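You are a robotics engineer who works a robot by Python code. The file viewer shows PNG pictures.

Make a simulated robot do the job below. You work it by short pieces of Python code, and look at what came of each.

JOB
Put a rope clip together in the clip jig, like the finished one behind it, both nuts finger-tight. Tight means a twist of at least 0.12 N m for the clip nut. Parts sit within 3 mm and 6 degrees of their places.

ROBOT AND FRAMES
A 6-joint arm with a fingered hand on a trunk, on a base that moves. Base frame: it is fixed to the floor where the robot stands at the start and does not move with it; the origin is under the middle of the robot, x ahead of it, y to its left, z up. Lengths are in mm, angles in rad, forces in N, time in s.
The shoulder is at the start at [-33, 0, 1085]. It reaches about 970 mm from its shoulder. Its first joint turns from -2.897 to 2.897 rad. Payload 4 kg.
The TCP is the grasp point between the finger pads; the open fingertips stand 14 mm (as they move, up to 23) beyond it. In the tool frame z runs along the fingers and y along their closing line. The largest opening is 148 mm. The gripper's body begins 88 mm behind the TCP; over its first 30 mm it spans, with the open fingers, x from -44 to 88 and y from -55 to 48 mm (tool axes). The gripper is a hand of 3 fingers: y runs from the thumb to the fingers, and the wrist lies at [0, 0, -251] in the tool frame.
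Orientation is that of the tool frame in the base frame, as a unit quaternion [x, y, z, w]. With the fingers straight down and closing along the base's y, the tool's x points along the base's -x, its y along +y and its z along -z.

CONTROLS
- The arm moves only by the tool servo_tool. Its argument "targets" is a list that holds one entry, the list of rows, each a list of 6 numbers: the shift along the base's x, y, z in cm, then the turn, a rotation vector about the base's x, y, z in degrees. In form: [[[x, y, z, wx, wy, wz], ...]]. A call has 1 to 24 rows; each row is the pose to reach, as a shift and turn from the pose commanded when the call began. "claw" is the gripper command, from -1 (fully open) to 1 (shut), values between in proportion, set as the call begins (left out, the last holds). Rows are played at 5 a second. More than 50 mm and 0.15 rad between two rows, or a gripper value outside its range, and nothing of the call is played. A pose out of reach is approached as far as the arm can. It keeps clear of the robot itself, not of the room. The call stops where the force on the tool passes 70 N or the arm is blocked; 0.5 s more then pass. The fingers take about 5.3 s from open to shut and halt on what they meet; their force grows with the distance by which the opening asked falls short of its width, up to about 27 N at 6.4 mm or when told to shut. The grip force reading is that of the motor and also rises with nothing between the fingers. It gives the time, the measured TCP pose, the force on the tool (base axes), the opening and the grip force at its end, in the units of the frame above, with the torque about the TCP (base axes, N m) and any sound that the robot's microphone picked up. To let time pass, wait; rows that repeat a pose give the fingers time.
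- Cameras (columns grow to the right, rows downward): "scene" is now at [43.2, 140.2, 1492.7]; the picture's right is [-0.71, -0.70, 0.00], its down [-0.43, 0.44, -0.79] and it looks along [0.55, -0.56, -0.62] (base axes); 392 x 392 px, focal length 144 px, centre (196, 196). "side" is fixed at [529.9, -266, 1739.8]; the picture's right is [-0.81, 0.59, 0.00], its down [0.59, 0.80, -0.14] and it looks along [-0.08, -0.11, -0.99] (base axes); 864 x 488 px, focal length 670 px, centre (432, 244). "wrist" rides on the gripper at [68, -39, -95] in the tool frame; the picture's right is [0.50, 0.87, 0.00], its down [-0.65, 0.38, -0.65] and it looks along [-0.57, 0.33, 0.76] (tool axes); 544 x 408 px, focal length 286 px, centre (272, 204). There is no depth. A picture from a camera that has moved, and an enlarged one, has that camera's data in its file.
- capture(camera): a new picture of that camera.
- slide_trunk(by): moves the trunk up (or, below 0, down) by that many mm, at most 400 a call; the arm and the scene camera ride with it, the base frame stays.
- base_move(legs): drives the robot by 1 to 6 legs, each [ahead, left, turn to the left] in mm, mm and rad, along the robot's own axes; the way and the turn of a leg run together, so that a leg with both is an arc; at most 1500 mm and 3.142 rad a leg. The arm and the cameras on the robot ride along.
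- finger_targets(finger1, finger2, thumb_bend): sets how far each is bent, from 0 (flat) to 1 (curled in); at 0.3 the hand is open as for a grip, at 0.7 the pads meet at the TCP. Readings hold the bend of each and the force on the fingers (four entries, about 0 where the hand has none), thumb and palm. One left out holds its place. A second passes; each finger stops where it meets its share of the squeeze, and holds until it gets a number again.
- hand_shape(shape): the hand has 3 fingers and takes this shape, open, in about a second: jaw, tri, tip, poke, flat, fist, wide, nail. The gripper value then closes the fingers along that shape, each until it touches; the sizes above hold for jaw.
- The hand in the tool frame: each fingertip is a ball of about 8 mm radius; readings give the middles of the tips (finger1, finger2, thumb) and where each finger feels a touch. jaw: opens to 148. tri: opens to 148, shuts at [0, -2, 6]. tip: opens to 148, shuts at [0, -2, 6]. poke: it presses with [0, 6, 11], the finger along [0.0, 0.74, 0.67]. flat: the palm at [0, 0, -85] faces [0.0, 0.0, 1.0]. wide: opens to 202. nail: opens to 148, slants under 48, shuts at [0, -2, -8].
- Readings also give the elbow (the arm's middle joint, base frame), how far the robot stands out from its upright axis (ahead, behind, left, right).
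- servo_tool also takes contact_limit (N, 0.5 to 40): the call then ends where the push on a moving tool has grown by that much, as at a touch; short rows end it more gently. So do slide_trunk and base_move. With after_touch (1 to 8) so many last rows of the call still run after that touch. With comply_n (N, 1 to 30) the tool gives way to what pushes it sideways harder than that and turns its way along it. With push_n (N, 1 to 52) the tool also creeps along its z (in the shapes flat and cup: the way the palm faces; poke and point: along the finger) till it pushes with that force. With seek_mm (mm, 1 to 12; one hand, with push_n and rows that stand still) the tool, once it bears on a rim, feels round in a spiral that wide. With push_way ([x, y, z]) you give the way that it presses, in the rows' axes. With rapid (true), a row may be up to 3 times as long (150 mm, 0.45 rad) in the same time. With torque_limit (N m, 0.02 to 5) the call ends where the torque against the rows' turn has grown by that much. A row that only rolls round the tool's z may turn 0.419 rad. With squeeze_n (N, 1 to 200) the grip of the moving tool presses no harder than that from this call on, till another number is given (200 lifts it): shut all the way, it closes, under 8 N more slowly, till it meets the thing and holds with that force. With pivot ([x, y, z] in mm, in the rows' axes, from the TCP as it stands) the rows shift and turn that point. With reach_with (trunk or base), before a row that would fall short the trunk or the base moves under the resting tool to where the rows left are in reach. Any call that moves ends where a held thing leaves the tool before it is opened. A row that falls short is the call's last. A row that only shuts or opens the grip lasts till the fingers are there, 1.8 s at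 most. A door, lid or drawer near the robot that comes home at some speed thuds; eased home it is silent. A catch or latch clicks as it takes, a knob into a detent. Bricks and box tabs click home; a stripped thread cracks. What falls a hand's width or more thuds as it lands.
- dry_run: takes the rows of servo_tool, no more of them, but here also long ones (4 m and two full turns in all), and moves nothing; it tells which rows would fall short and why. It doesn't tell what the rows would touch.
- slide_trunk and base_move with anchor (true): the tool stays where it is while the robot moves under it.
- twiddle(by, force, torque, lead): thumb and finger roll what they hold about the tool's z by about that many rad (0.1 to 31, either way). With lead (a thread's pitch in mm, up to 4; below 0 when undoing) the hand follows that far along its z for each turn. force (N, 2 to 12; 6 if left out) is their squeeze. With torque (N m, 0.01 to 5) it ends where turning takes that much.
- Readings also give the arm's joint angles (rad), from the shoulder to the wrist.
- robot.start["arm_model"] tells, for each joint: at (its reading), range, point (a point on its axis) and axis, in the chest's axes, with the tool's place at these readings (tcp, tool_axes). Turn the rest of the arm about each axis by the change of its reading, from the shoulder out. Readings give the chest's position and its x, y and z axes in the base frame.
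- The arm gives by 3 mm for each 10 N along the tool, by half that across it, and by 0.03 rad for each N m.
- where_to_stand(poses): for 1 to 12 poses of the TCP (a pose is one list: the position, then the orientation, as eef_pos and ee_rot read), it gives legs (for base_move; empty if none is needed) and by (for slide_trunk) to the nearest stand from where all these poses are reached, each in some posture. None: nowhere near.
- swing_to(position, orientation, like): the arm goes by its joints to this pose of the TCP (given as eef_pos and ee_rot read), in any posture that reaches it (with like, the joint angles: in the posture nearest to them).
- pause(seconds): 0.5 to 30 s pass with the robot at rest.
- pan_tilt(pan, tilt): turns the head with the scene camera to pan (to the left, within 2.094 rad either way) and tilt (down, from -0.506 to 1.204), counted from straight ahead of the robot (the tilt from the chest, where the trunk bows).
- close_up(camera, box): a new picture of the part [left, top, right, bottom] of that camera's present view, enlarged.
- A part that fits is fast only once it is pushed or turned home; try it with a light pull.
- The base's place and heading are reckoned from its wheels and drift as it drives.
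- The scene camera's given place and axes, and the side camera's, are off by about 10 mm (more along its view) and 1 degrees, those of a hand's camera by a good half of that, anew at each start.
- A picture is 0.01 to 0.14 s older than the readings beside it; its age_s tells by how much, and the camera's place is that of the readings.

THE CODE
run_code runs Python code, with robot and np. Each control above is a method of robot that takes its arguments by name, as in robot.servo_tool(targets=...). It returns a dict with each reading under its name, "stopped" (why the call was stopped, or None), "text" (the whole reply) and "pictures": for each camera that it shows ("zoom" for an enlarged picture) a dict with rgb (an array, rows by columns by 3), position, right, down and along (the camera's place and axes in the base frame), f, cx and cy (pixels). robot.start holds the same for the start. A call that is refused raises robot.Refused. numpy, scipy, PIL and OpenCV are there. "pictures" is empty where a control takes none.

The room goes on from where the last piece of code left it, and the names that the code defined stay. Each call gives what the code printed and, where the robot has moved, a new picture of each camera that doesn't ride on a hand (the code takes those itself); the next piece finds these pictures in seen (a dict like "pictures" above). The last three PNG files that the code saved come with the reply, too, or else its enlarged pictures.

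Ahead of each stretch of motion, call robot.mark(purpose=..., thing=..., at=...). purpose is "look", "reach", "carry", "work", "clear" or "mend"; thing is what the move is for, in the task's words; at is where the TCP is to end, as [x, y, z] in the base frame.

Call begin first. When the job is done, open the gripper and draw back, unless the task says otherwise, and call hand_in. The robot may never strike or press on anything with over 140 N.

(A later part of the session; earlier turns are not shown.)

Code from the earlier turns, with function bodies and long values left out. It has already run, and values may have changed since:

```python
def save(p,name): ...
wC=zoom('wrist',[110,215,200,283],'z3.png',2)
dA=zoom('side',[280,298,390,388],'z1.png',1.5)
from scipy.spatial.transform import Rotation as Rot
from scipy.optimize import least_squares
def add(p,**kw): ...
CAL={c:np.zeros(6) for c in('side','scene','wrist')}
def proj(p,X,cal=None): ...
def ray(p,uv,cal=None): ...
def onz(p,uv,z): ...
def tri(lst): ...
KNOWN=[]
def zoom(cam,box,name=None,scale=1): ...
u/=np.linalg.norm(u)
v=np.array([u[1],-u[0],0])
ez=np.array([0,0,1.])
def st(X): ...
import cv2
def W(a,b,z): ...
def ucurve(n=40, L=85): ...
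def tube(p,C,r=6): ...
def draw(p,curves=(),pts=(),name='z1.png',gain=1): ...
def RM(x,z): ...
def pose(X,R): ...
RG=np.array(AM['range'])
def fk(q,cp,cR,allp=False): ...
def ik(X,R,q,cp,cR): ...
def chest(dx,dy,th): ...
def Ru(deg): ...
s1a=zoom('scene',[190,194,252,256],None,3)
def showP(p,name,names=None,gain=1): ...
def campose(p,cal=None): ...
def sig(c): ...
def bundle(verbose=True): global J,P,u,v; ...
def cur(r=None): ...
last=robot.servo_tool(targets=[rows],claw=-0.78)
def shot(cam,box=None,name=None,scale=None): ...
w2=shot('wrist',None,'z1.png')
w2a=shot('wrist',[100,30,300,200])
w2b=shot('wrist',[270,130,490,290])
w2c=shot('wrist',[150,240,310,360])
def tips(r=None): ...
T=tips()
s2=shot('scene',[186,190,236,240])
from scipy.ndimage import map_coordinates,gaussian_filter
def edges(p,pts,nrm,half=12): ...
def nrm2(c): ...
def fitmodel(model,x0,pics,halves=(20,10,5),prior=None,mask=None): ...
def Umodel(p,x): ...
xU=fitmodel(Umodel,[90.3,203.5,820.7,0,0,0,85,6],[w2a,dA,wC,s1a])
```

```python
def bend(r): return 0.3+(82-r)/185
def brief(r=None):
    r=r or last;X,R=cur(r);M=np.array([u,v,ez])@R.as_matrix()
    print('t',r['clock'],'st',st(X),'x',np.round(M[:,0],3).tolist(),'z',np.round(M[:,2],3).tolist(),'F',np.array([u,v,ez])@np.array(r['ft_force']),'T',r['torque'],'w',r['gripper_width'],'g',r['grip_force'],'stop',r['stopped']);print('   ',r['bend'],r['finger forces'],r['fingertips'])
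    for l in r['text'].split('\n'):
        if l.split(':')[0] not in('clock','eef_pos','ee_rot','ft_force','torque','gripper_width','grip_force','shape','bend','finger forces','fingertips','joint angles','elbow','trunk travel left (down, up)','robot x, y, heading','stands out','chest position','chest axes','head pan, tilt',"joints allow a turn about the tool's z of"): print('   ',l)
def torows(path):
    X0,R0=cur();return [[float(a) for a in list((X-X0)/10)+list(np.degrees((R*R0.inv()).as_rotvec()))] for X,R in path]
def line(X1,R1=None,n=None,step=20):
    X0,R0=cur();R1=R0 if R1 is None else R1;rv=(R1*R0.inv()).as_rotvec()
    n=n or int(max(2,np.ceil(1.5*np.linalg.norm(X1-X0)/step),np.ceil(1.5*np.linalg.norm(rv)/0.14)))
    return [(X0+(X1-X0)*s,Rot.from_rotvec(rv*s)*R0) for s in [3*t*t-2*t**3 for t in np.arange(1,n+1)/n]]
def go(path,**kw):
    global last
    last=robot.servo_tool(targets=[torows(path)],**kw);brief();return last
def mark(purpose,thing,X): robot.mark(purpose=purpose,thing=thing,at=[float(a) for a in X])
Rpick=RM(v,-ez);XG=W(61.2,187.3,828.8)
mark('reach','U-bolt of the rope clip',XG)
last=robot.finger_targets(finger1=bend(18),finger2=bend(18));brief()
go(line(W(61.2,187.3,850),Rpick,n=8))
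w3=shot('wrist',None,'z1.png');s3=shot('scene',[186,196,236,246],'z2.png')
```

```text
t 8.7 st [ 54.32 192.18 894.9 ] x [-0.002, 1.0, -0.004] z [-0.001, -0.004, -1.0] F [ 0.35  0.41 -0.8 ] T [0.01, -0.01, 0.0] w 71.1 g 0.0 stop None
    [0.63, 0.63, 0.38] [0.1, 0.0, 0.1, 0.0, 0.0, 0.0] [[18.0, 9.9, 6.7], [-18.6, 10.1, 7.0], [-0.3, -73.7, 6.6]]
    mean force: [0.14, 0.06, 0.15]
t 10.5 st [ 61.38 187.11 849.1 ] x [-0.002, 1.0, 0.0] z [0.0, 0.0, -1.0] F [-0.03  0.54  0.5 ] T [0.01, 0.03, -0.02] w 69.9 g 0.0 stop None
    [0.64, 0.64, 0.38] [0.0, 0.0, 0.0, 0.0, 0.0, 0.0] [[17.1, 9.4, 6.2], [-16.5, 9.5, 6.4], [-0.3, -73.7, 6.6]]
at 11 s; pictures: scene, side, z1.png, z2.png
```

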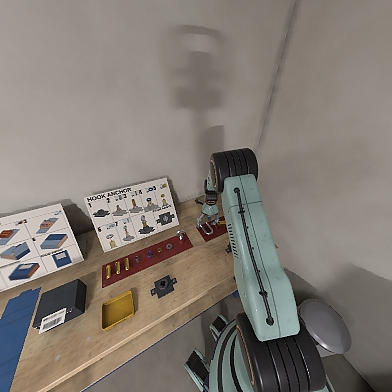

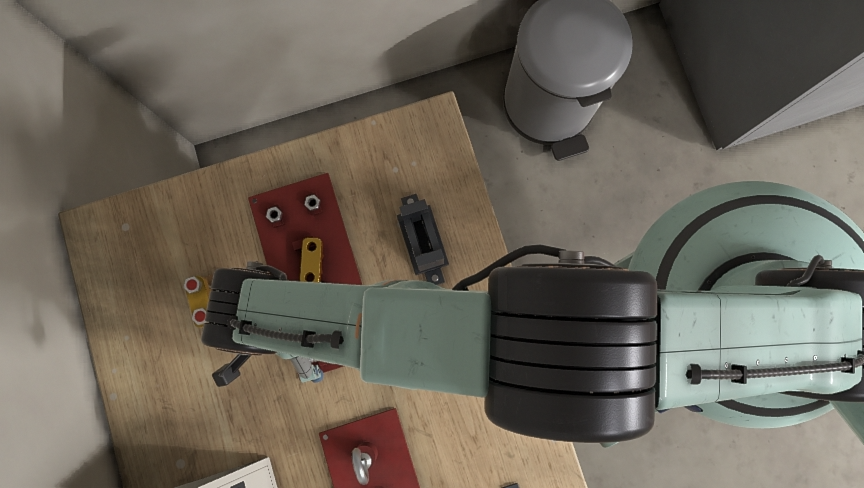

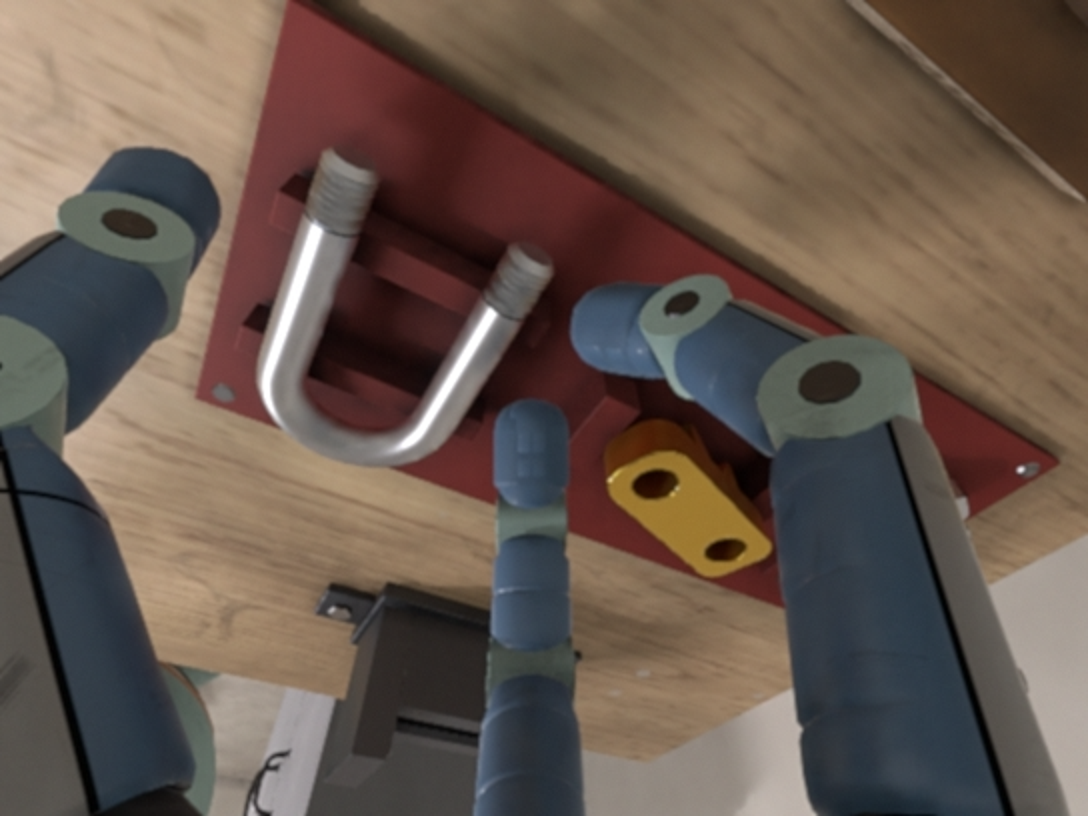

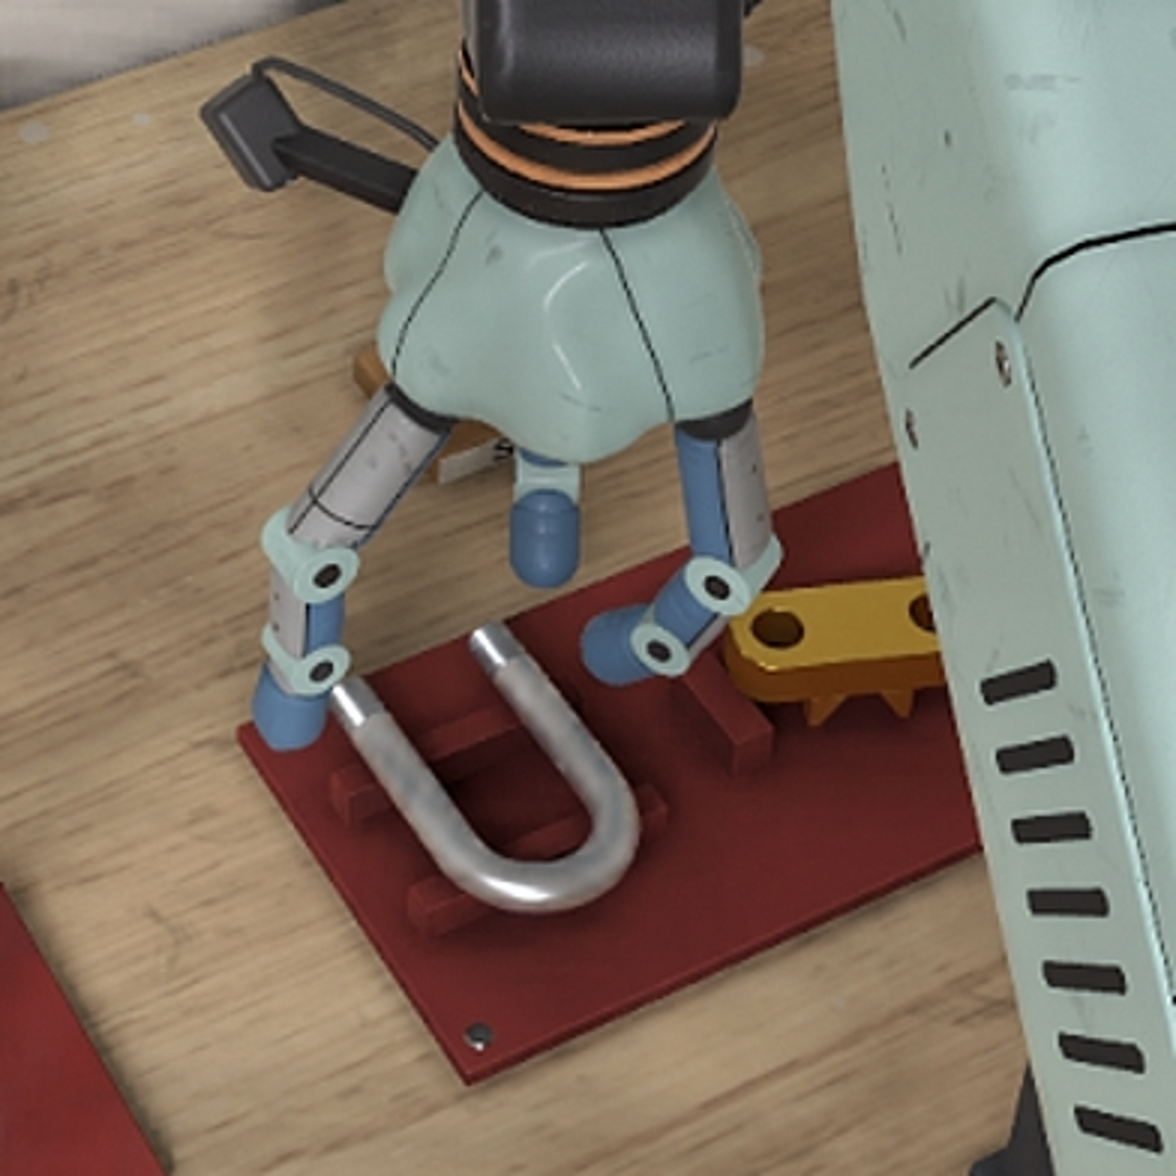

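```python
def cch(): return np.array(last['chest position']),np.array(last['chest axes']).T
def chk(seq,q=None):
    cp,cR=cch();q=np.array(last['joint angles']) if q is None else q
    for X,R in seq:
        q,e=ik(X,R,q,cp,cR);pts=fk(q,cp,cR,True)[2]
        print('  ',st(X),q,round(e,2),'wrist-trunk',round(np.linalg.norm((pts[4]-pts[0])[:2])),'OK' if np.all((q>=RG[:,0])&(q<=RG[:,1])) else 'LIMIT')
for b in (0,8,12):
    Rp=RM(v,-ez*np.cos(np.radians(b))+u*np.sin(np.radians(b)));print(b)
    seq=[(W(106.5,182,828),Rp)]+[(W(106.5-90*t,182-188*t,900+60*t),Ru(90*t)*Rp) for t in np.linspace(0,1,7)]+[(W(16,-6,872),Ru(90)*Rp),(W(16,-35,880),Ru(90)*Rp)]
    chk(seq)
draw(w3,Umodel(w3,[90.2,203,821,0,0,0,84.8,6]),pts=list(proj(w3,tips()))+[proj(w3,P[k]) for k in('msL','msR','hL','hR','sL')],name='z1.png')
```

```text
0
   [106.5 182.  828. ] [0.58 0.64 0.   1.69 0.14 0.68 1.2 ] 0.0 wrist-trunk 558 OK
   [106.5 182.  900. ] [0.59 0.51 0.   1.67 0.12 0.82 1.21] 0.0 wrist-trunk 558 OK
   [ 91.5  150.67 910.  ] [0.69 0.34 0.   2.   0.45 0.46 0.83] 0.0 wrist-trunk 470 OK
   [ 76.5  119.33 920.  ] [ 0.81  0.25  0.    2.27  1.51  0.34 -0.31] 0.0 wrist-trunk 389 OK
   [ 61.5  88.  930. ] [ 0.97  0.25  0.    2.48  2.14  0.67 -1.08] 0.0 wrist-trunk 323 OK
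   [ 46.5   56.67 940.  ] [ 1.16  0.38  0.    2.61  2.22  1.11 -1.38] 0.0 wrist-trunk 276 LIMIT
   [ 31.5   25.33 950.  ] [ 1.34  0.6   0.    2.64  2.12  1.52 -1.61] 0.0 wrist-trunk 251 LIMIT
   [ 16.5  -6.  960. ] [ 1.47  0.84  0.    2.59  1.93  1.84 -1.79] 0.0 wrist-trunk 244 LIMIT
   [ 16.  -6. 872.] [ 1.42  1.14  0.    2.43  1.94  1.91 -1.93] 0.0 wrist-trunk 244 OK
   [ 16. -35. 880.] [ 1.53  1.15  0.    2.47  1.82  1.87 -1.98] 0.0 wrist-trunk 233 OK
8
   [106.5 182.  828. ] [0.64 0.67 0.   1.65 0.33 0.77 1.  ] 0.0 wrist-trunk 567 OK
   [106.5 182.  900. ] [0.66 0.55 0.   1.63 0.3  0.9  1.04] 0.0 wrist-trunk 567 OK
   [ 91.5  150.67 910.  ] [0.76 0.38 0.   1.96 0.65 0.6  0.6 ] 0.0 wrist-trunk 482 OK
   [ 76.5  119.33 920.  ] [ 0.89  0.3   0.    2.21  1.35  0.53 -0.22] 0.0 wrist-trunk 406 OK
   [ 61.5  88.  930. ] [ 1.05  0.3   0.    2.41  1.85  0.76 -0.89] 0.0 wrist-trunk 345 OK
   [ 46.5   56.67 940.  ] [ 1.23  0.42  0.    2.52  1.98  1.13 -1.27] 0.0 wrist-trunk 303 OK
   [ 31.5   25.33 950.  ] [ 1.4   0.62  0.    2.55  1.91  1.48 -1.53] 0.0 wrist-trunk 281 OK
   [ 16.5  -6.  960. ] [ 1.52  0.83  0.    2.49  1.77  1.77 -1.73] 0.0 wrist-trunk 276 OK
   [ 16.  -6. 872.] [ 1.46  1.12  0.    2.35  1.79  1.81 -1.87] 0.0 wrist-trunk 277 OK
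   [ 16. -35. 880.] [ 1.57  1.12  0.    2.39  1.68  1.78 -1.9 ] 0.0 wrist-trunk 267 OK
12
   [106.5 182.  828. ] [0.67 0.69 0.   1.62 0.41 0.82 0.91] 0.0 wrist-trunk 573 OK
   [106.5 182.  900. ] [0.69 0.57 0.   1.61 0.37 0.95 0.97] 0.0 wrist-trunk 573 OK
   [ 91.5  150.67 910.  ] [0.79 0.41 0.   1.93 0.71 0.68 0.52] 0.0 wrist-trunk 489 OK
   [ 76.5  119.33 920.  ] [ 0.92  0.32  0.    2.18  1.3   0.61 -0.2 ] 0.0 wrist-trunk 416 OK
   [ 61.5  88.  930. ] [ 1.09  0.33  0.    2.37  1.73  0.82 -0.82] 0.0 wrist-trunk 357 OK
   [ 46.5   56.67 940.  ] [ 1.26  0.44  0.    2.47  1.87  1.15 -1.21] 0.0 wrist-trunk 317 OK
   [ 31.5   25.33 950.  ] [ 1.41  0.63  0.    2.5   1.82  1.47 -1.48] 0.0 wrist-trunk 297 OK
   [ 16.5  -6.  960. ] [ 1.53  0.83  0.    2.45  1.7   1.75 -1.69] 0.0 wrist-trunk 294 OK
   [ 16.  -6. 872.] [ 1.48  1.11  0.    2.31  1.72  1.78 -1.83] 0.0 wrist-trunk 294 OK
   [ 16. -35. 880.] [ 1.58  1.11  0.    2.34  1.62  1.76 -1.86] 0.0 wrist-trunk 284 OK
at 11 s; pictures: z1.png
```

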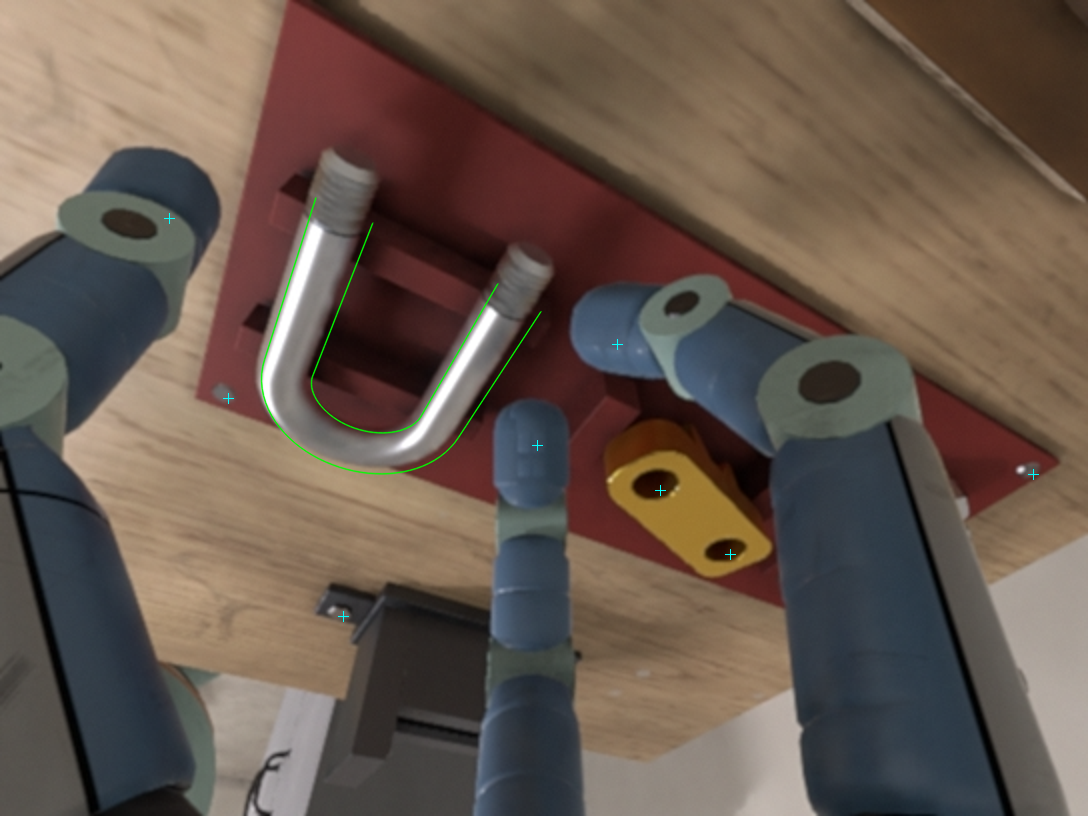

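```python
r=robot.capture(camera='wrist');print([k for k in r],r['text'])
for p in (w2,w2a,w2c,w3): 
    R=np.array([p['right'],p['down'],p['along']]).T
    print(p['position'],p['R'].inv().apply(p['position']-p['X']),np.round(p['R'].inv().as_matrix()@R,4).tolist())
p=r['pictures']['wrist'];print(p['position'],last['eef_pos'],last['ee_rot'])
w3a=shot('wrist',[85,60,315,250]);w3b=shot('wrist',[290,160,544,320]);w3c=shot('wrist',[140,280,300,408])
showP(w3a,'z1.png',gain=1.3);showP(w3b,'z2.png');showP(w3c,'z3.png',gain=1.8)
```

```text
['stopped', 'text', 'taken', 'pictures'] taken
[ 739.7 -387.7  987.9] [ 67.37 -38.35 -93.83] [[0.5004, -0.6568, -0.5643], [0.8658, 0.3765, 0.3297], [-0.0042, -0.6535, 0.7569]]
[ 739.7 -387.7  987.9] [ 67.37 -38.35 -93.83] [[0.5004, -0.6568, -0.5643], [0.8658, 0.3765, 0.3297], [-0.0042, -0.6535, 0.7569]]
[ 739.7 -387.7  987.9] [ 67.37 -38.35 -93.83] [[0.5004, -0.6568, -0.5643], [0.8658, 0.3765, 0.3297], [-0.0042, -0.6535, 0.7569]]
[ 737.6 -377.2  942.3] [ 68.16 -40.3  -93.2 ] [[0.4998, -0.6556, -0.5661], [0.8662, 0.3789, 0.326], [0.0008, -0.6532, 0.7572]]
[ 737.6 -377.2  942.3] [660.2, -393.9, 849.1] [0.987, -0.16, 0.0, 0.0]
z1.png [('fLf', (295, 167)), ('fLn', (276, 234)), ('fRf', (877, 454)), ('fRn', (842, 501)), ('mLn', (116, 606)), ('msL', (174, 596)), ('nLf', (214, 455)), ('nLn', (201, 502)), ('nRn', (704, 699))]
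z2.png [('hL', (172, 428)), ('hR', (321, 567)), ('mRf', (1035, 377)), ('mRn', (489, 704)), ('msR', (970, 395)), ('nf', (774, 497)), ('nn', (502, 664))]
z3.png [('Lif', (383, 649)), ('Lin', (287, 735)), ('Lof', (276, 630)), ('Lon', (190, 719)), ('Rif', (812, 724)), ('Rin', (689, 799)), ('Rof', (900, 741)), ('Ron', (772, 812)), ('bLn', (270, 268)), ('sL', (235, 180)), ('sR', (922, 360)), ('slRf', (762, 589)), ('slRn', (710, 628)), ('wRn', (689, 636))]
at 11 s; pictures: z1.png, z2.png, z3.png
```

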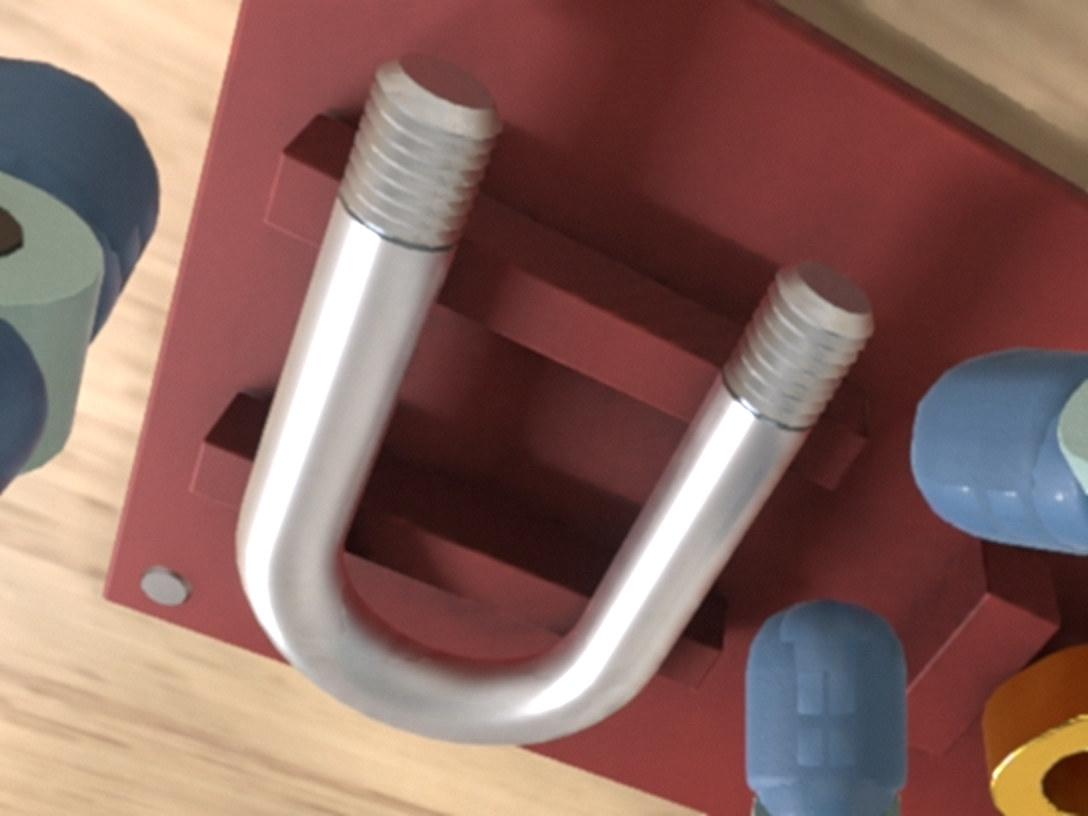

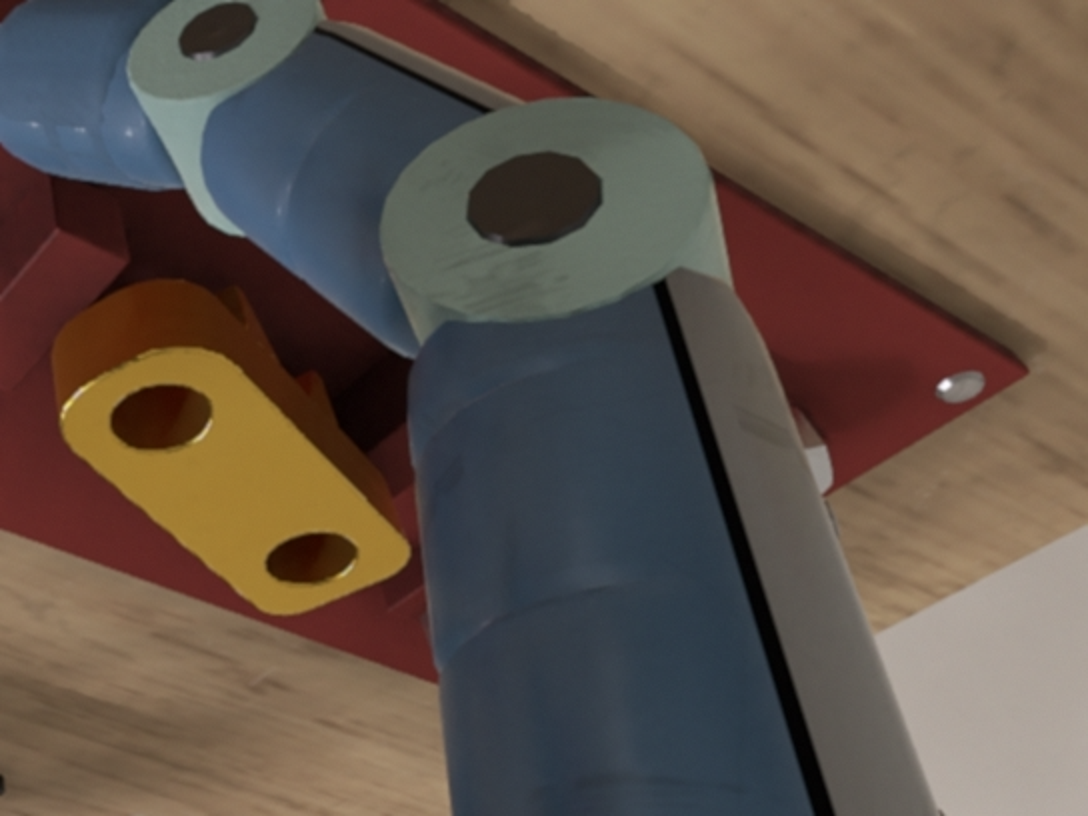

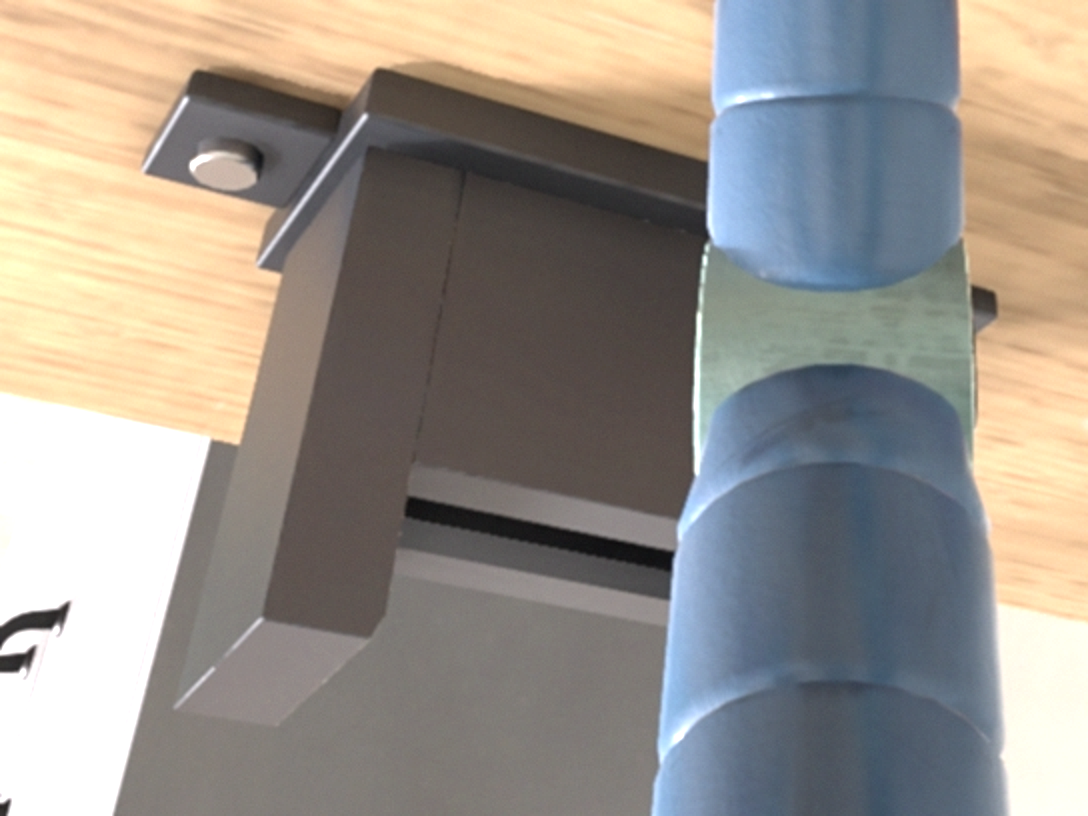

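```python
add(w3a,fLf=(283,154),fLn=(265,221),fRf=(867,440),fRn=(833,490),mLn=(106,596),msL=(164,587),nLf=(204,443),nLn=(191,490),nRn=(695,688))
add(w3b,hL=(162,417),hR=(311,557),mRf=(1026,369),msR=(961,387))
add(w3c,Lif=(371,638),Lin=(276,724),Lof=(264,619),Lon=(176,708),bLn=(258,264),sL=(223,171))
def sig(c):
    if c in('side','scene'): return np.array([6,6,10,.011,.011,.011])
    if c=='wrist': return 0.55*np.array([6,6,10,.011,.011,.011])
    if c=='odo': return np.array([6,6,.01,1e-5,1e-5,.01])
    if c.startswith('scene'): return np.array([.4,.4,.4,.001,.001,.001])
    return np.array([.55,.55,.55,.0022,.0022,.0022])
TOOLCAM=dict(cam='wrist',position=np.array([67.7,-39.1,-93.3]),right=np.array([.5,.866,0]),down=np.array([-.6552,.3783,-.654]),along=np.array([-.5664,.327,.7565]),f=572.2,cx=544,cy=408)
KNOWN[:]=[(TOOLCAM,np.array([-63.7,36.8,6.2]),np.array([534.6,567.5]),4),(TOOLCAM,np.array([-16.6,9.6,6.3]),np.array([532,437]),4),(TOOLCAM,np.array([16.9,9.7,6.3]),np.array([614,328]),5),(TOOLCAM,np.array([0,-73.7,6.2]),np.array([155,212]),8),(TOOLCAM,np.array([64.2,37.1,6.0]),np.array([902,212]),8)]
bundle()
for p,X,uv,s_ in KNOWN: print(proj(p,X),uv)
def Umodel6(p,x): return Umodel(p,list(x)+[84.9,6])
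xU=fitmodel(Umodel6,[90.3,203.5,821,0,0,0],[w2a,w3a,dA,wC,s1a])
print('tips',st(onz(w3a,(448,82),xU[2])),st(onz(w3a,(833,287),xU[2])))
```

```text
J [ 463.16 -392.74  864.76] yaw -18.36240978567403 sd [0.49 0.58 0.95] [0.7  0.67 1.01]
side [5.63 5.66 4.67] [ 0.59 -0.85 -0.14]
scene [-0.4   0.16  1.  ] [ 0.79 -0.11  0.26]
wrist [1.91 2.17 2.45] [0.27 0.36 0.3 ]
odo [-0.46  1.31  0.  ] [-0.   -0.   -0.07]
wrist0 [-0.08  0.19 -0.18] [ 0.01 -0.04  0.02]
scene0 [-0.    0.04 -0.03] [ 0.02 -0.01  0.01]
wrist1 [ 0.09 -0.2   0.11] [0.04 0.08 0.02]
scene1 [-0.   -0.04  0.03] [-0.01  0.01 -0.  ]
wrist@7.4 [-0.34 -0.7  -0.02] [ 0.02 -0.07  0.  ]
wrist@10.5 [0.39 0.64 0.  ] [ 0.    0.09 -0.01]
Lif [ 28.58  17.42 864.74] [1.4, 1.4, 1.6, 0.8, 1.3, 0.6, 0.3]
Lin [ 28.68 -17.51 864.78] [0.7, 1.9, 3.8, 2.0, 3.4, 0.7]
Lof [ 41.44  17.58 864.84] [0.4, 1.0, 1.2, 1.1, 0.4, 1.2, 0.2]
Lon [ 41.38 -17.55 864.74] [1.5, 0.8, 2.8, 0.4, 1.7, 1.3, 1.2]
Rif [-28.56  17.76 864.67] [0.4, 1.5, 1.6, 2.1]
Rin [-28.48 -17.66 864.73] [0.8, 1.6, 2.7, 1.2, 0.2]
Rof [-41.59  17.59 864.73] [0.7, 1.2, 2.8, 0.3]
Ron [-41.46 -17.64 864.81] [1.1, 0.2, 3.0, 0.5]
bLn [ 44.18 -24.54 803.91] [2.0, 1.8, 1.2, 2.1]
dotL [ 20.87 298.72 890.2 ] [0.6, 0.2, 0.5]
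dotR [-21.07 298.72 890.19] [1.6, 0.6, 0.2]
fLf [124.22 185.38 815.18] [0.7, 0.1, 0.6]
fLn [124.26 177.09 814.93] [0.3, 1.2, 0.5]
fRf [ 54.84 185.35 815.25] [1.1, 0.9, 0.8]
fRn [ 54.94 177.1  815.38] [0.5, 0.9, 0.3]
hL [  6.23 162.34 830.95] [1.3, 0.8, 0.6, 0.9, 1.0, 0.7, 0.2, 0.7]
hR [-33.1  148.11 830.84] [0.2, 0.4, 0.2, 1.2, 0.6, 0.8, 0.3, 1.1]
mLf [133.96 218.76 802.27] [0.5, 1.2, 1.0, 1.0, 0.8]
mLn [133.9  100.02 802.22] [1.7, 0.7, 0.9, 1.9, 0.5, 0.4, 0.4]
mRf [-134.39  218.79  802.26] [1.1, 0.6, 1.3, 0.1, 0.7]
mRn [-134.27   99.98  802.22] [2.2, 0.5, 0.6, 1.3]
msL [126.55 107.73 803.78] [1.2, 0.6, 2.0, 1.1, 0.3, 1.0, 0.4]
msR [-126.89  211.35  803.76] [1.3, 0.2, 2.2, 1.3, 0.8, 0.4]
nLf [124.18 145.35 815.16] [0.7, 1.4, 0.4]
nLn [124.24 137.27 814.94] [0.4, 1.2, 0.2, 0.4]
nRn [ 55.1  137.3  815.02] [0.5, 0.9, 0.7, 0.5]
nf [-95.04 187.44 820.6 ] [1.7, 1.6, 1.6, 1.4, 1.3]
nn [-95.01 131.6  820.55] [2.6, 0.6, 2.3, 1.8, 1.7]
sL [ 56.94   0.33 804.8 ] [1.0, 2.0, 0.4, 1.2, 0.8, 0.6]
sR [-57.36  -0.   804.81] [0.5, 1.6, 3.2]
slRf [-25.45   8.19 846.68] [5.7, 4.0]
slRn [-25.96  -8.57 846.57] [3.1, 2.5]
wRn [-26.93 -17.59 844.91] [0.4, 0.3]
[534.93 569.15] [534.6 567.5]
[532.6  437.37] [532 437]
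[612.6  334.74] [614 328]
[161.73 206.01] [155 212]
[895.47 203.19] [902 212]
fit [ 90.29 203.39 821.05  -0.29  -0.04  -0.04] median res 0.5053796637947746
tips [111.14 203.03 821.05] [ 69.5  203.05 821.05]
at 11 s; pictures: none, as the robot has not moved
```

```python
CMD=[np.array(last['eef_pos'])+np.array([0,0,.45]),Rot.from_quat(last['ee_rot'])]
def torows(path):
    X0,R0=CMD;return [[float(a) for a in list((X-X0)/10)+list(np.degrees((R*R0.inv()).as_rotvec()))] for X,R in path]
def ease(n): t=np.arange(1,n+1)/n;return 3*t*t-2*t**3
def line(X1,R1=None,n=None,step=20,frm=None):
    X0,R0=frm or CMD;R1=R0 if R1 is None else R1;rv=(R1*R0.inv()).as_rotvec()
    n=n or int(max(2,np.ceil(1.5*np.linalg.norm(X1-X0)/step),np.ceil(1.5*np.linalg.norm(rv)/0.14)))
    return [(X0+(X1-X0)*s,Rot.from_rotvec(rv*s)*R0) for s in ease(n)]
def bez(ctrl,R1=None,n=12,r0=0,r1=1,rv=None):
    from math import comb
    X0,R0=CMD;c=np.array([X0]+list(ctrl));m=len(c)-1
    if rv is None: rv=((R0 if R1 is None else R1)*R0.inv()).as_rotvec()
    out=[]
    for t,s in zip(np.arange(1,n+1)/n,ease(n)):
        s=.5*s+.5*t;k=np.clip((t-r0)/(r1-r0),0,1);k=.5*k+.5*(3*k*k-2*k**3)
        out.append((sum(comb(m,i)*s**i*(1-s)**(m-i)*c[i] for i in range(m+1)),Rot.from_rotvec(rv*k)*R0))
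    return out
def sync(g=1):
    X,R=cur();CMD[0]=CMD[0]+g*(X-CMD[0]);CMD[1]=Rot.from_rotvec(g*(R*CMD[1].inv()).as_rotvec())*CMD[1]
def go(path,**kw):
    global last
    last=robot.servo_tool(targets=[torows(path)],**kw);CMD[:]=[np.array(path[-1][0]),path[-1][1]]
    err=np.array(last['eef_pos'])-CMD[0];print('err',np.array([u,v,ez])@err,np.degrees((cur()[1]*CMD[1].inv()).as_rotvec()))
    sync(1 if (last['stopped'] or np.linalg.norm(err)>2.5 or 'push_n' in kw) else .3);brief();return last
def claw(w): return float(1-2*w/148)
b=np.radians(12);Rp=RM(v,-ez*np.cos(b)+u*np.sin(b));zt=Rp.apply([0,0,1])
XG=W(105.8,181.6,825.2)
mark('reach','U-bolt of the rope clip',XG)
path=bez([W(90,183,853),XG-30*zt,XG-26*zt,XG-8*zt],Rp,n=14,r1=.7)
for X,R in path: print(st(X))
go(path,claw=claw(36))
go(line(XG,n=4),contact_limit=4)
w4=shot('wrist',None,'z1.png');s4=shot('scene',[186,200,236,250],'z2.png')
```

```text
[ 65.75 186.65 850.12]
[ 71.38 185.81 850.79]
[ 77.24 184.93 851.46]
[ 82.84 184.1  852.  ]
[ 87.82 183.36 852.29]
[ 91.98 182.76 852.17]
[ 95.25 182.31 851.52]
[ 97.73 181.99 850.25]
[ 99.54 181.79 848.3 ]
[100.88 181.68 845.71]
[101.92 181.63 842.61]
[102.78 181.61 839.23]
[103.52 181.6  835.9 ]
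[104.14 181.6  833.03]
err [0.42 0.58 0.37] [-0.16 -0.13  0.06]
t 13.6 st [104.56 182.18 833.4 ] x [0.001, 1.0, 0.003] z [0.206, 0.003, -0.979] F [0.16 0.79 0.1 ] T [-0.02, -0.01, 0.02] w 36.2 g 0.0 stop None
    [0.61, 0.61, 0.6] [0.0, 0.0, 0.0, 0.0, 0.0, 0.0] [[22.7, 12.7, 5.3], [-21.7, 13.3, 5.5], [0.2, -26.1, 5.6]]
err [-0.93  0.26 -0.4 ] [-0.11 -0.09  0.04]
t 14.8 st [104.87 181.86 824.8 ] x [0.001, 1.0, 0.003] z [0.206, 0.003, -0.979] F [-0.38  0.76  0.9 ] T [0.03, 0.0, -0.06] w 36.2 g 0.0 stop None
    [0.61, 0.61, 0.6] [0.1, 0.0, 0.1, 0.1, 0.0, 0.1] [[22.7, 12.7, 5.3], [-21.7, 13.3, 5.5], [0.2, -26.1, 5.6]]
at 15 s; pictures: scene, side, z1.png, z2.png
```

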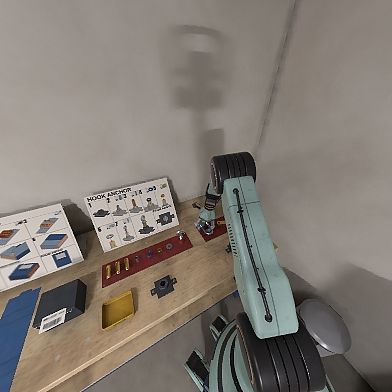

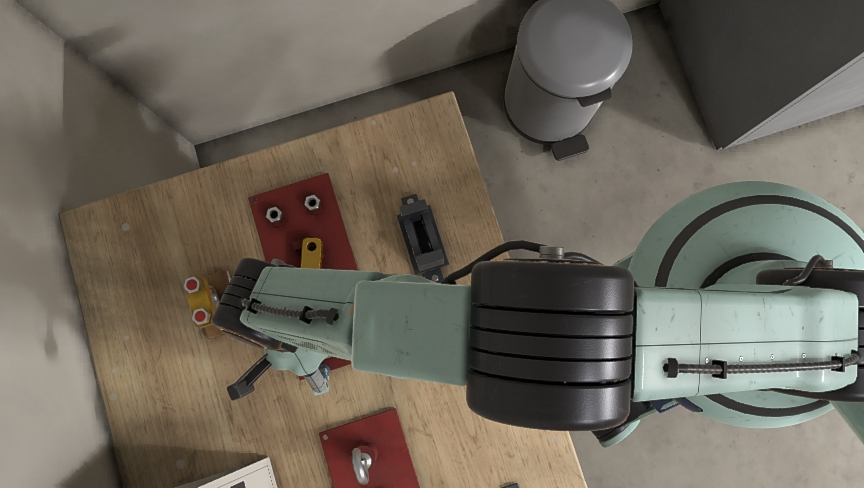

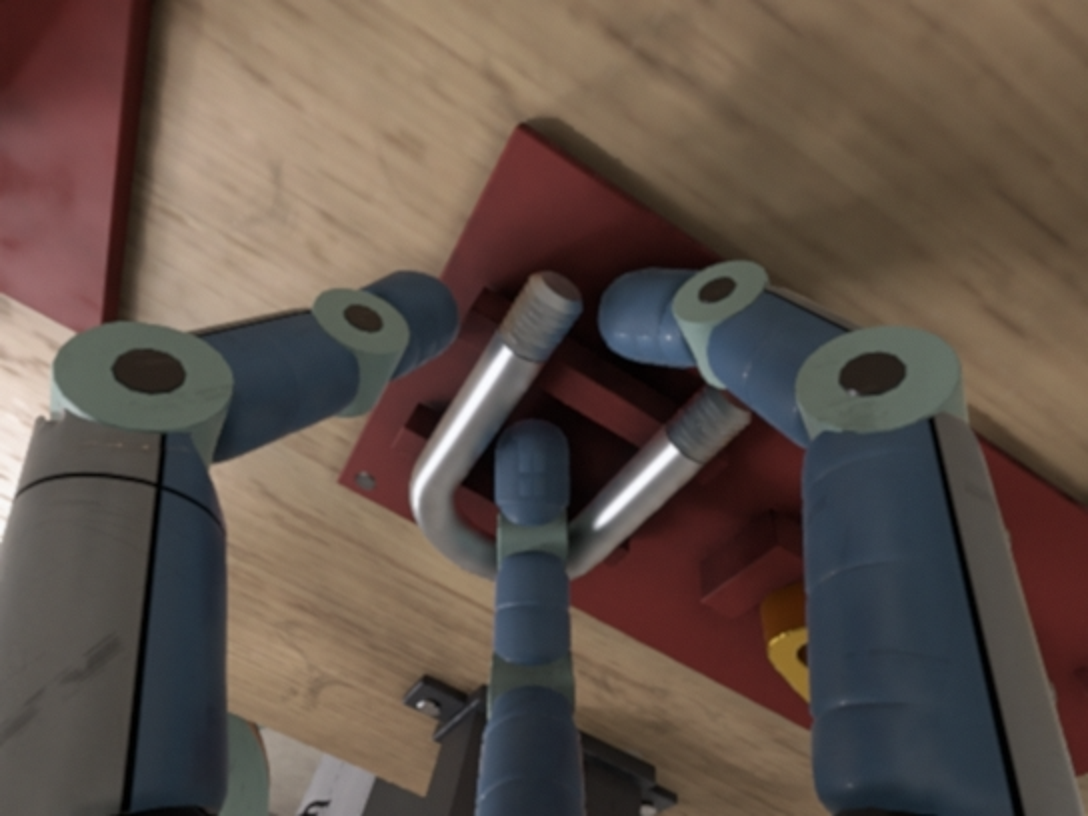

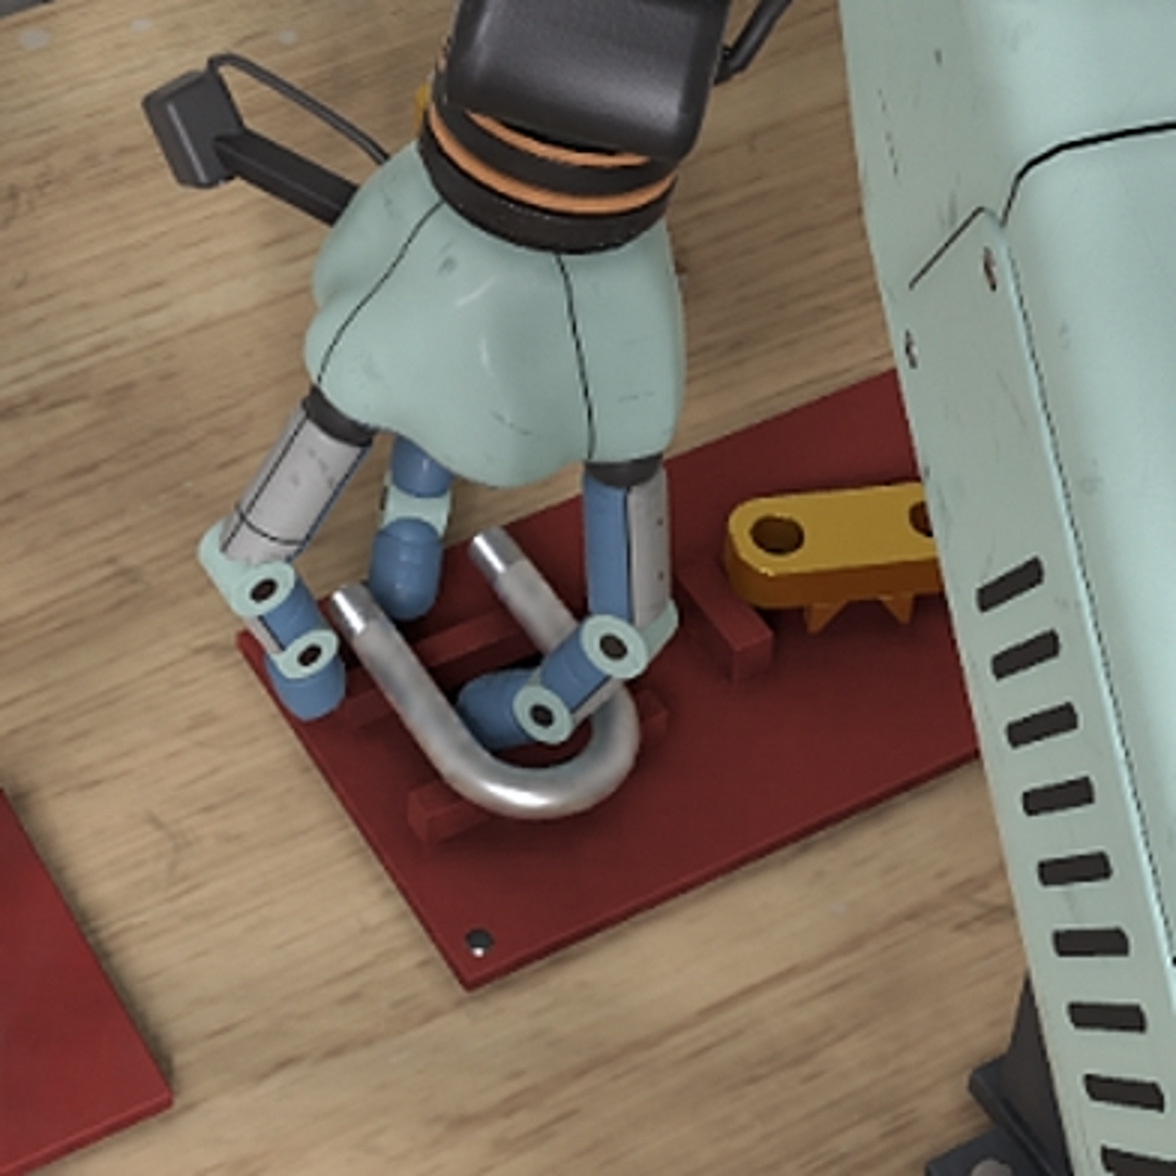

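```python
def hold(n): return [(CMD[0].copy(),CMD[1])]*n
go(hold(3),claw=1)
w5=shot('wrist',[170,100,410,310],'z1.png');s5=shot('scene',[191,215,226,250],'z2.png')
```

```text
err [-0.68  0.41  0.72] [-0.32 -0.14  0.02]
t 16.8 st [104.84 182.09 825.8 ] x [0.001, 1.0, 0.006] z [0.202, 0.005, -0.979] F [-1.39 -0.07  1.4 ] T [-0.09, 0.03, 0.04] w 17.5 g 26.9 stop None
    [0.7, 0.7, 0.63] [25.5, 25.7, 0.0, 0.1, 19.6, 0.0] [[8.7, 3.5, 3.6], [-8.3, 3.9, 5.1], [-0.6, -16.9, 3.4]]
    mean force: [-0.46, -0.72, 0.31]
    touch: [[5.9, 3.6, 8.6], [-6.3, 3.9, 8.0], [0.0, -14.0, 4.8]]
at 17 s; pictures: scene, side, z1.png, z2.png
```

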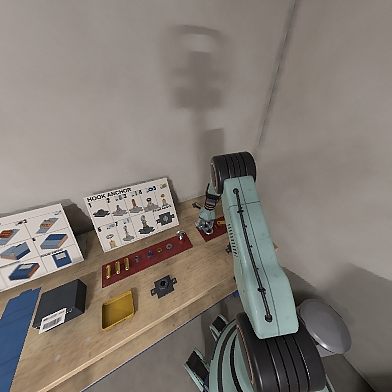

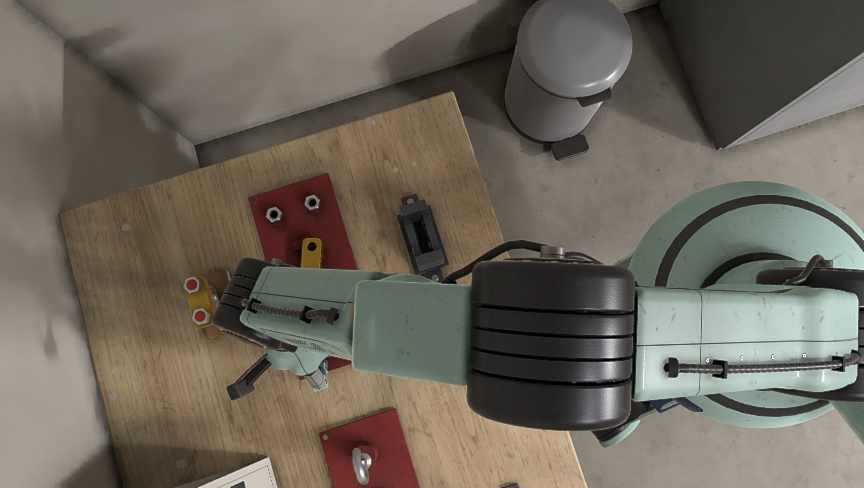

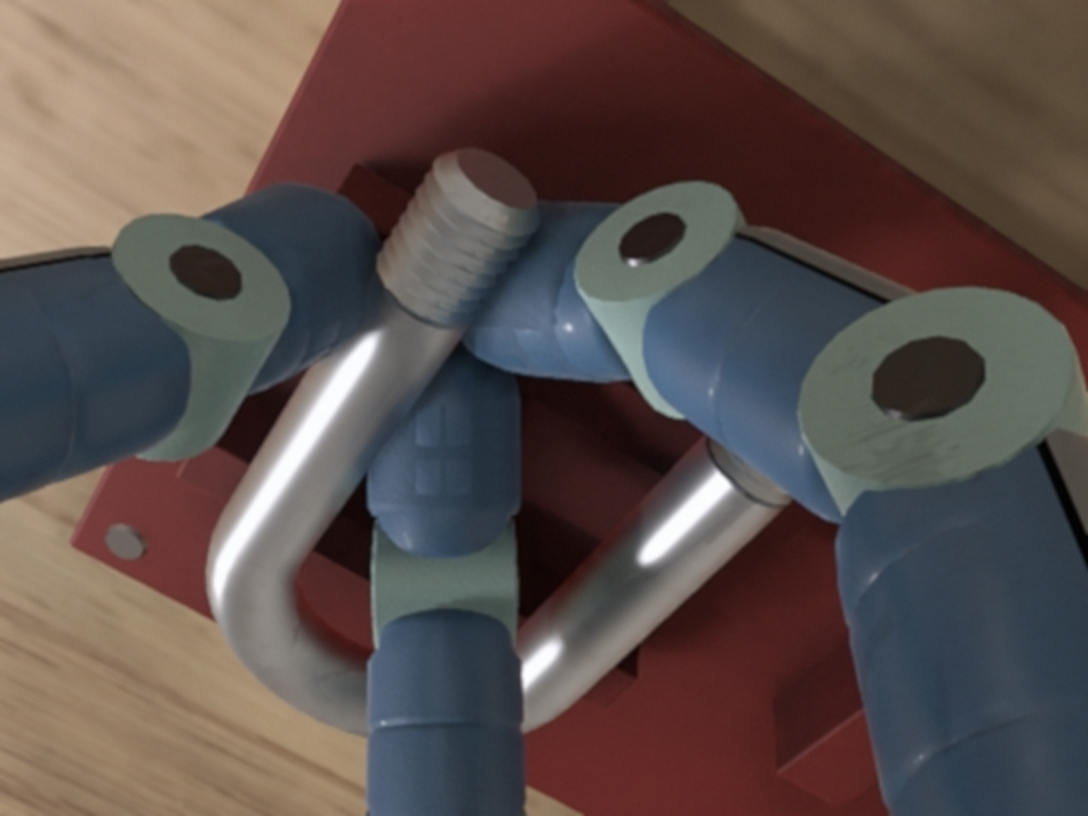

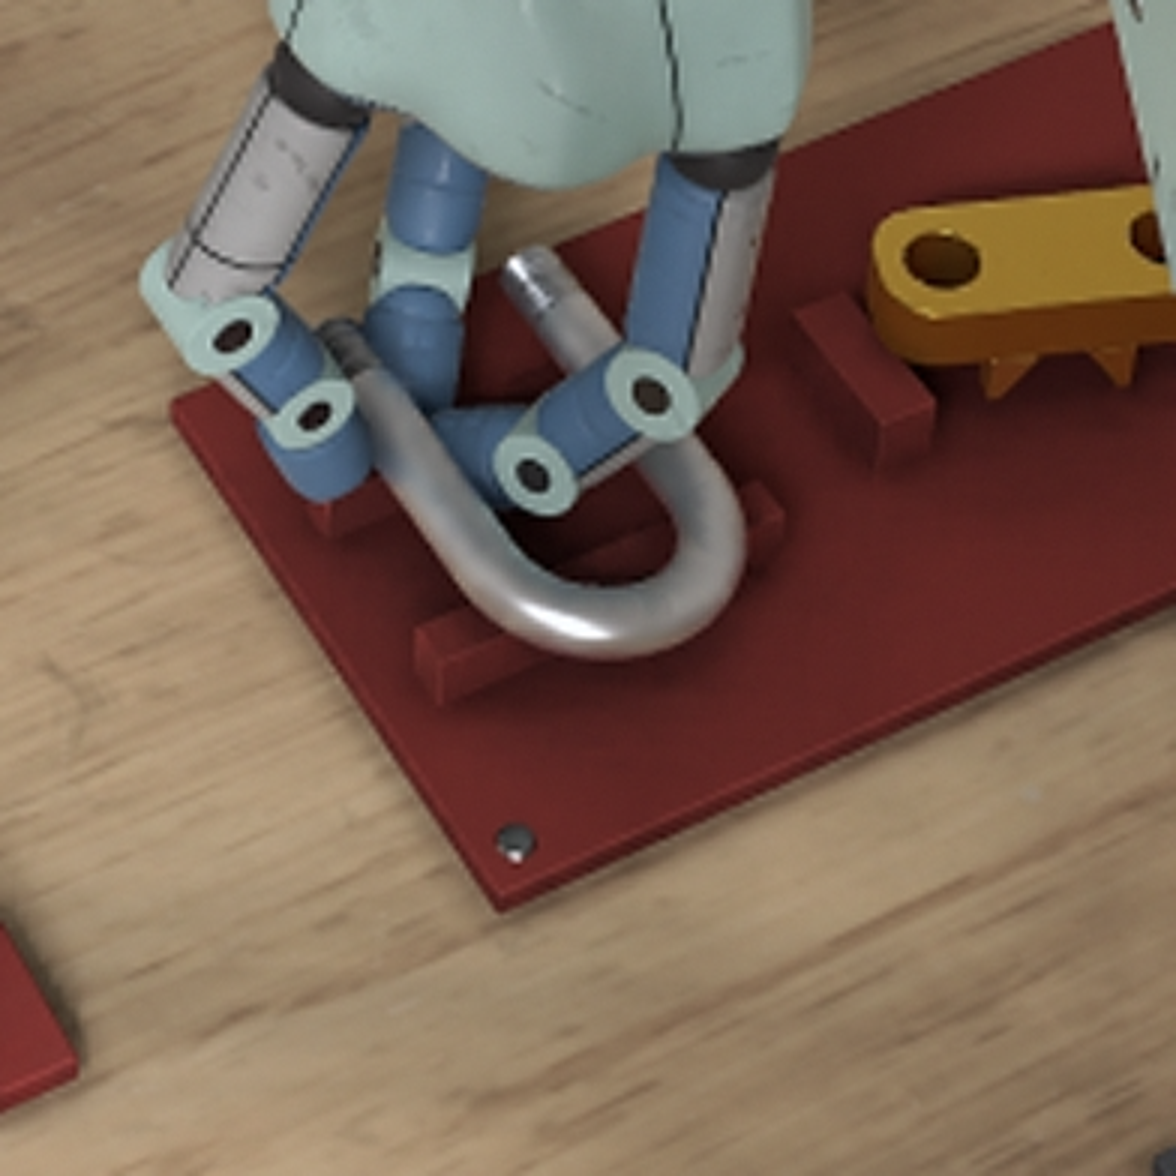

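```python
def localize(p,obs,verbose=True):
    CAL[p['shot']]=np.zeros(6);sg=sig(p['shot'])*1.5
    def f(x):
        cal=dict(CAL);cal[p['shot']]=x*sg
        return np.r_[x,np.concatenate([(proj(q,P[k],cal)-np.array(uv))/1.2 for q,k,uv in obs])]
    s=least_squares(f,np.zeros(6));CAL[p['shot']]=s.x*sg
    if verbose: print('loc',s.x,s.fun[6:])
localize(w5,[(w5,'msL',(125,542)),(w5,'mLn',(71,544)),(w5,'nRn',(608,706)),(w5,'nLn',(178,476))])
localize(s5,[(s5,'msL',(515,840)),(s5,'mLn',(497,905)),(s5,'mLf',(169,404)),(s5,'hL',(941,259))])
def notblue(p,c):
    if 'blue' not in p:
        im=cv2.GaussianBlur(p['rgb'],(0,0),2).astype(int);m=((im[...,2]>im[...,0]+14)|(im[...,1]>im[...,0]+7)).astype('uint8')
        m=cv2.morphologyEx(m,cv2.MORPH_OPEN,np.ones((15,15),'uint8'));p['blue']=cv2.dilate(cv2.morphologyEx(m,cv2.MORPH_CLOSE,np.ones((41,41),'uint8')),np.ones((15,15),'uint8'))
    H,Wd=p['blue'].shape;return p['blue'][np.clip(c[:,1].astype(int),0,H-1),np.clip(c[:,0].astype(int),0,Wd-1)]==0
print(st(tri([(w5,(497,177)),(s5,(340,330))])))
x5=fitmodel(Umodel6,[92,203.2,822,0,0,0],[w5,s5],halves=(30,20,10,5),mask=notblue)
draw(w5,Umodel6(w5,x5),pts=proj(w5,tips()),name='z1.png');draw(s5,Umodel6(s5,x5),pts=proj(s5,tips()),name='z2.png')
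print([st(t) for t in tips()])
```

```text
loc [-0.36  1.29  0.95 -0.99  0.59  1.21] [ 0.17  0.74  0.93 -0.55 -0.9   0.9  -0.16 -0.75]
loc [ 0.31 -0.13  0.95 -0.2   0.17 -0.18] [-0.97  1.79  1.61 -3.77  0.    0.86 -0.6   1.28]
[109.8  202.2  825.93]
fit [ 90.61 203.37 823.99   1.01  -5.94  -0.74] median res 0.8918654464072211
[array([102.15, 190.81, 821.62]), array([102.05, 173.82, 819.97]), array([122.08, 181.47, 825.89])]
at 17 s; pictures: z1.png, z2.png
```

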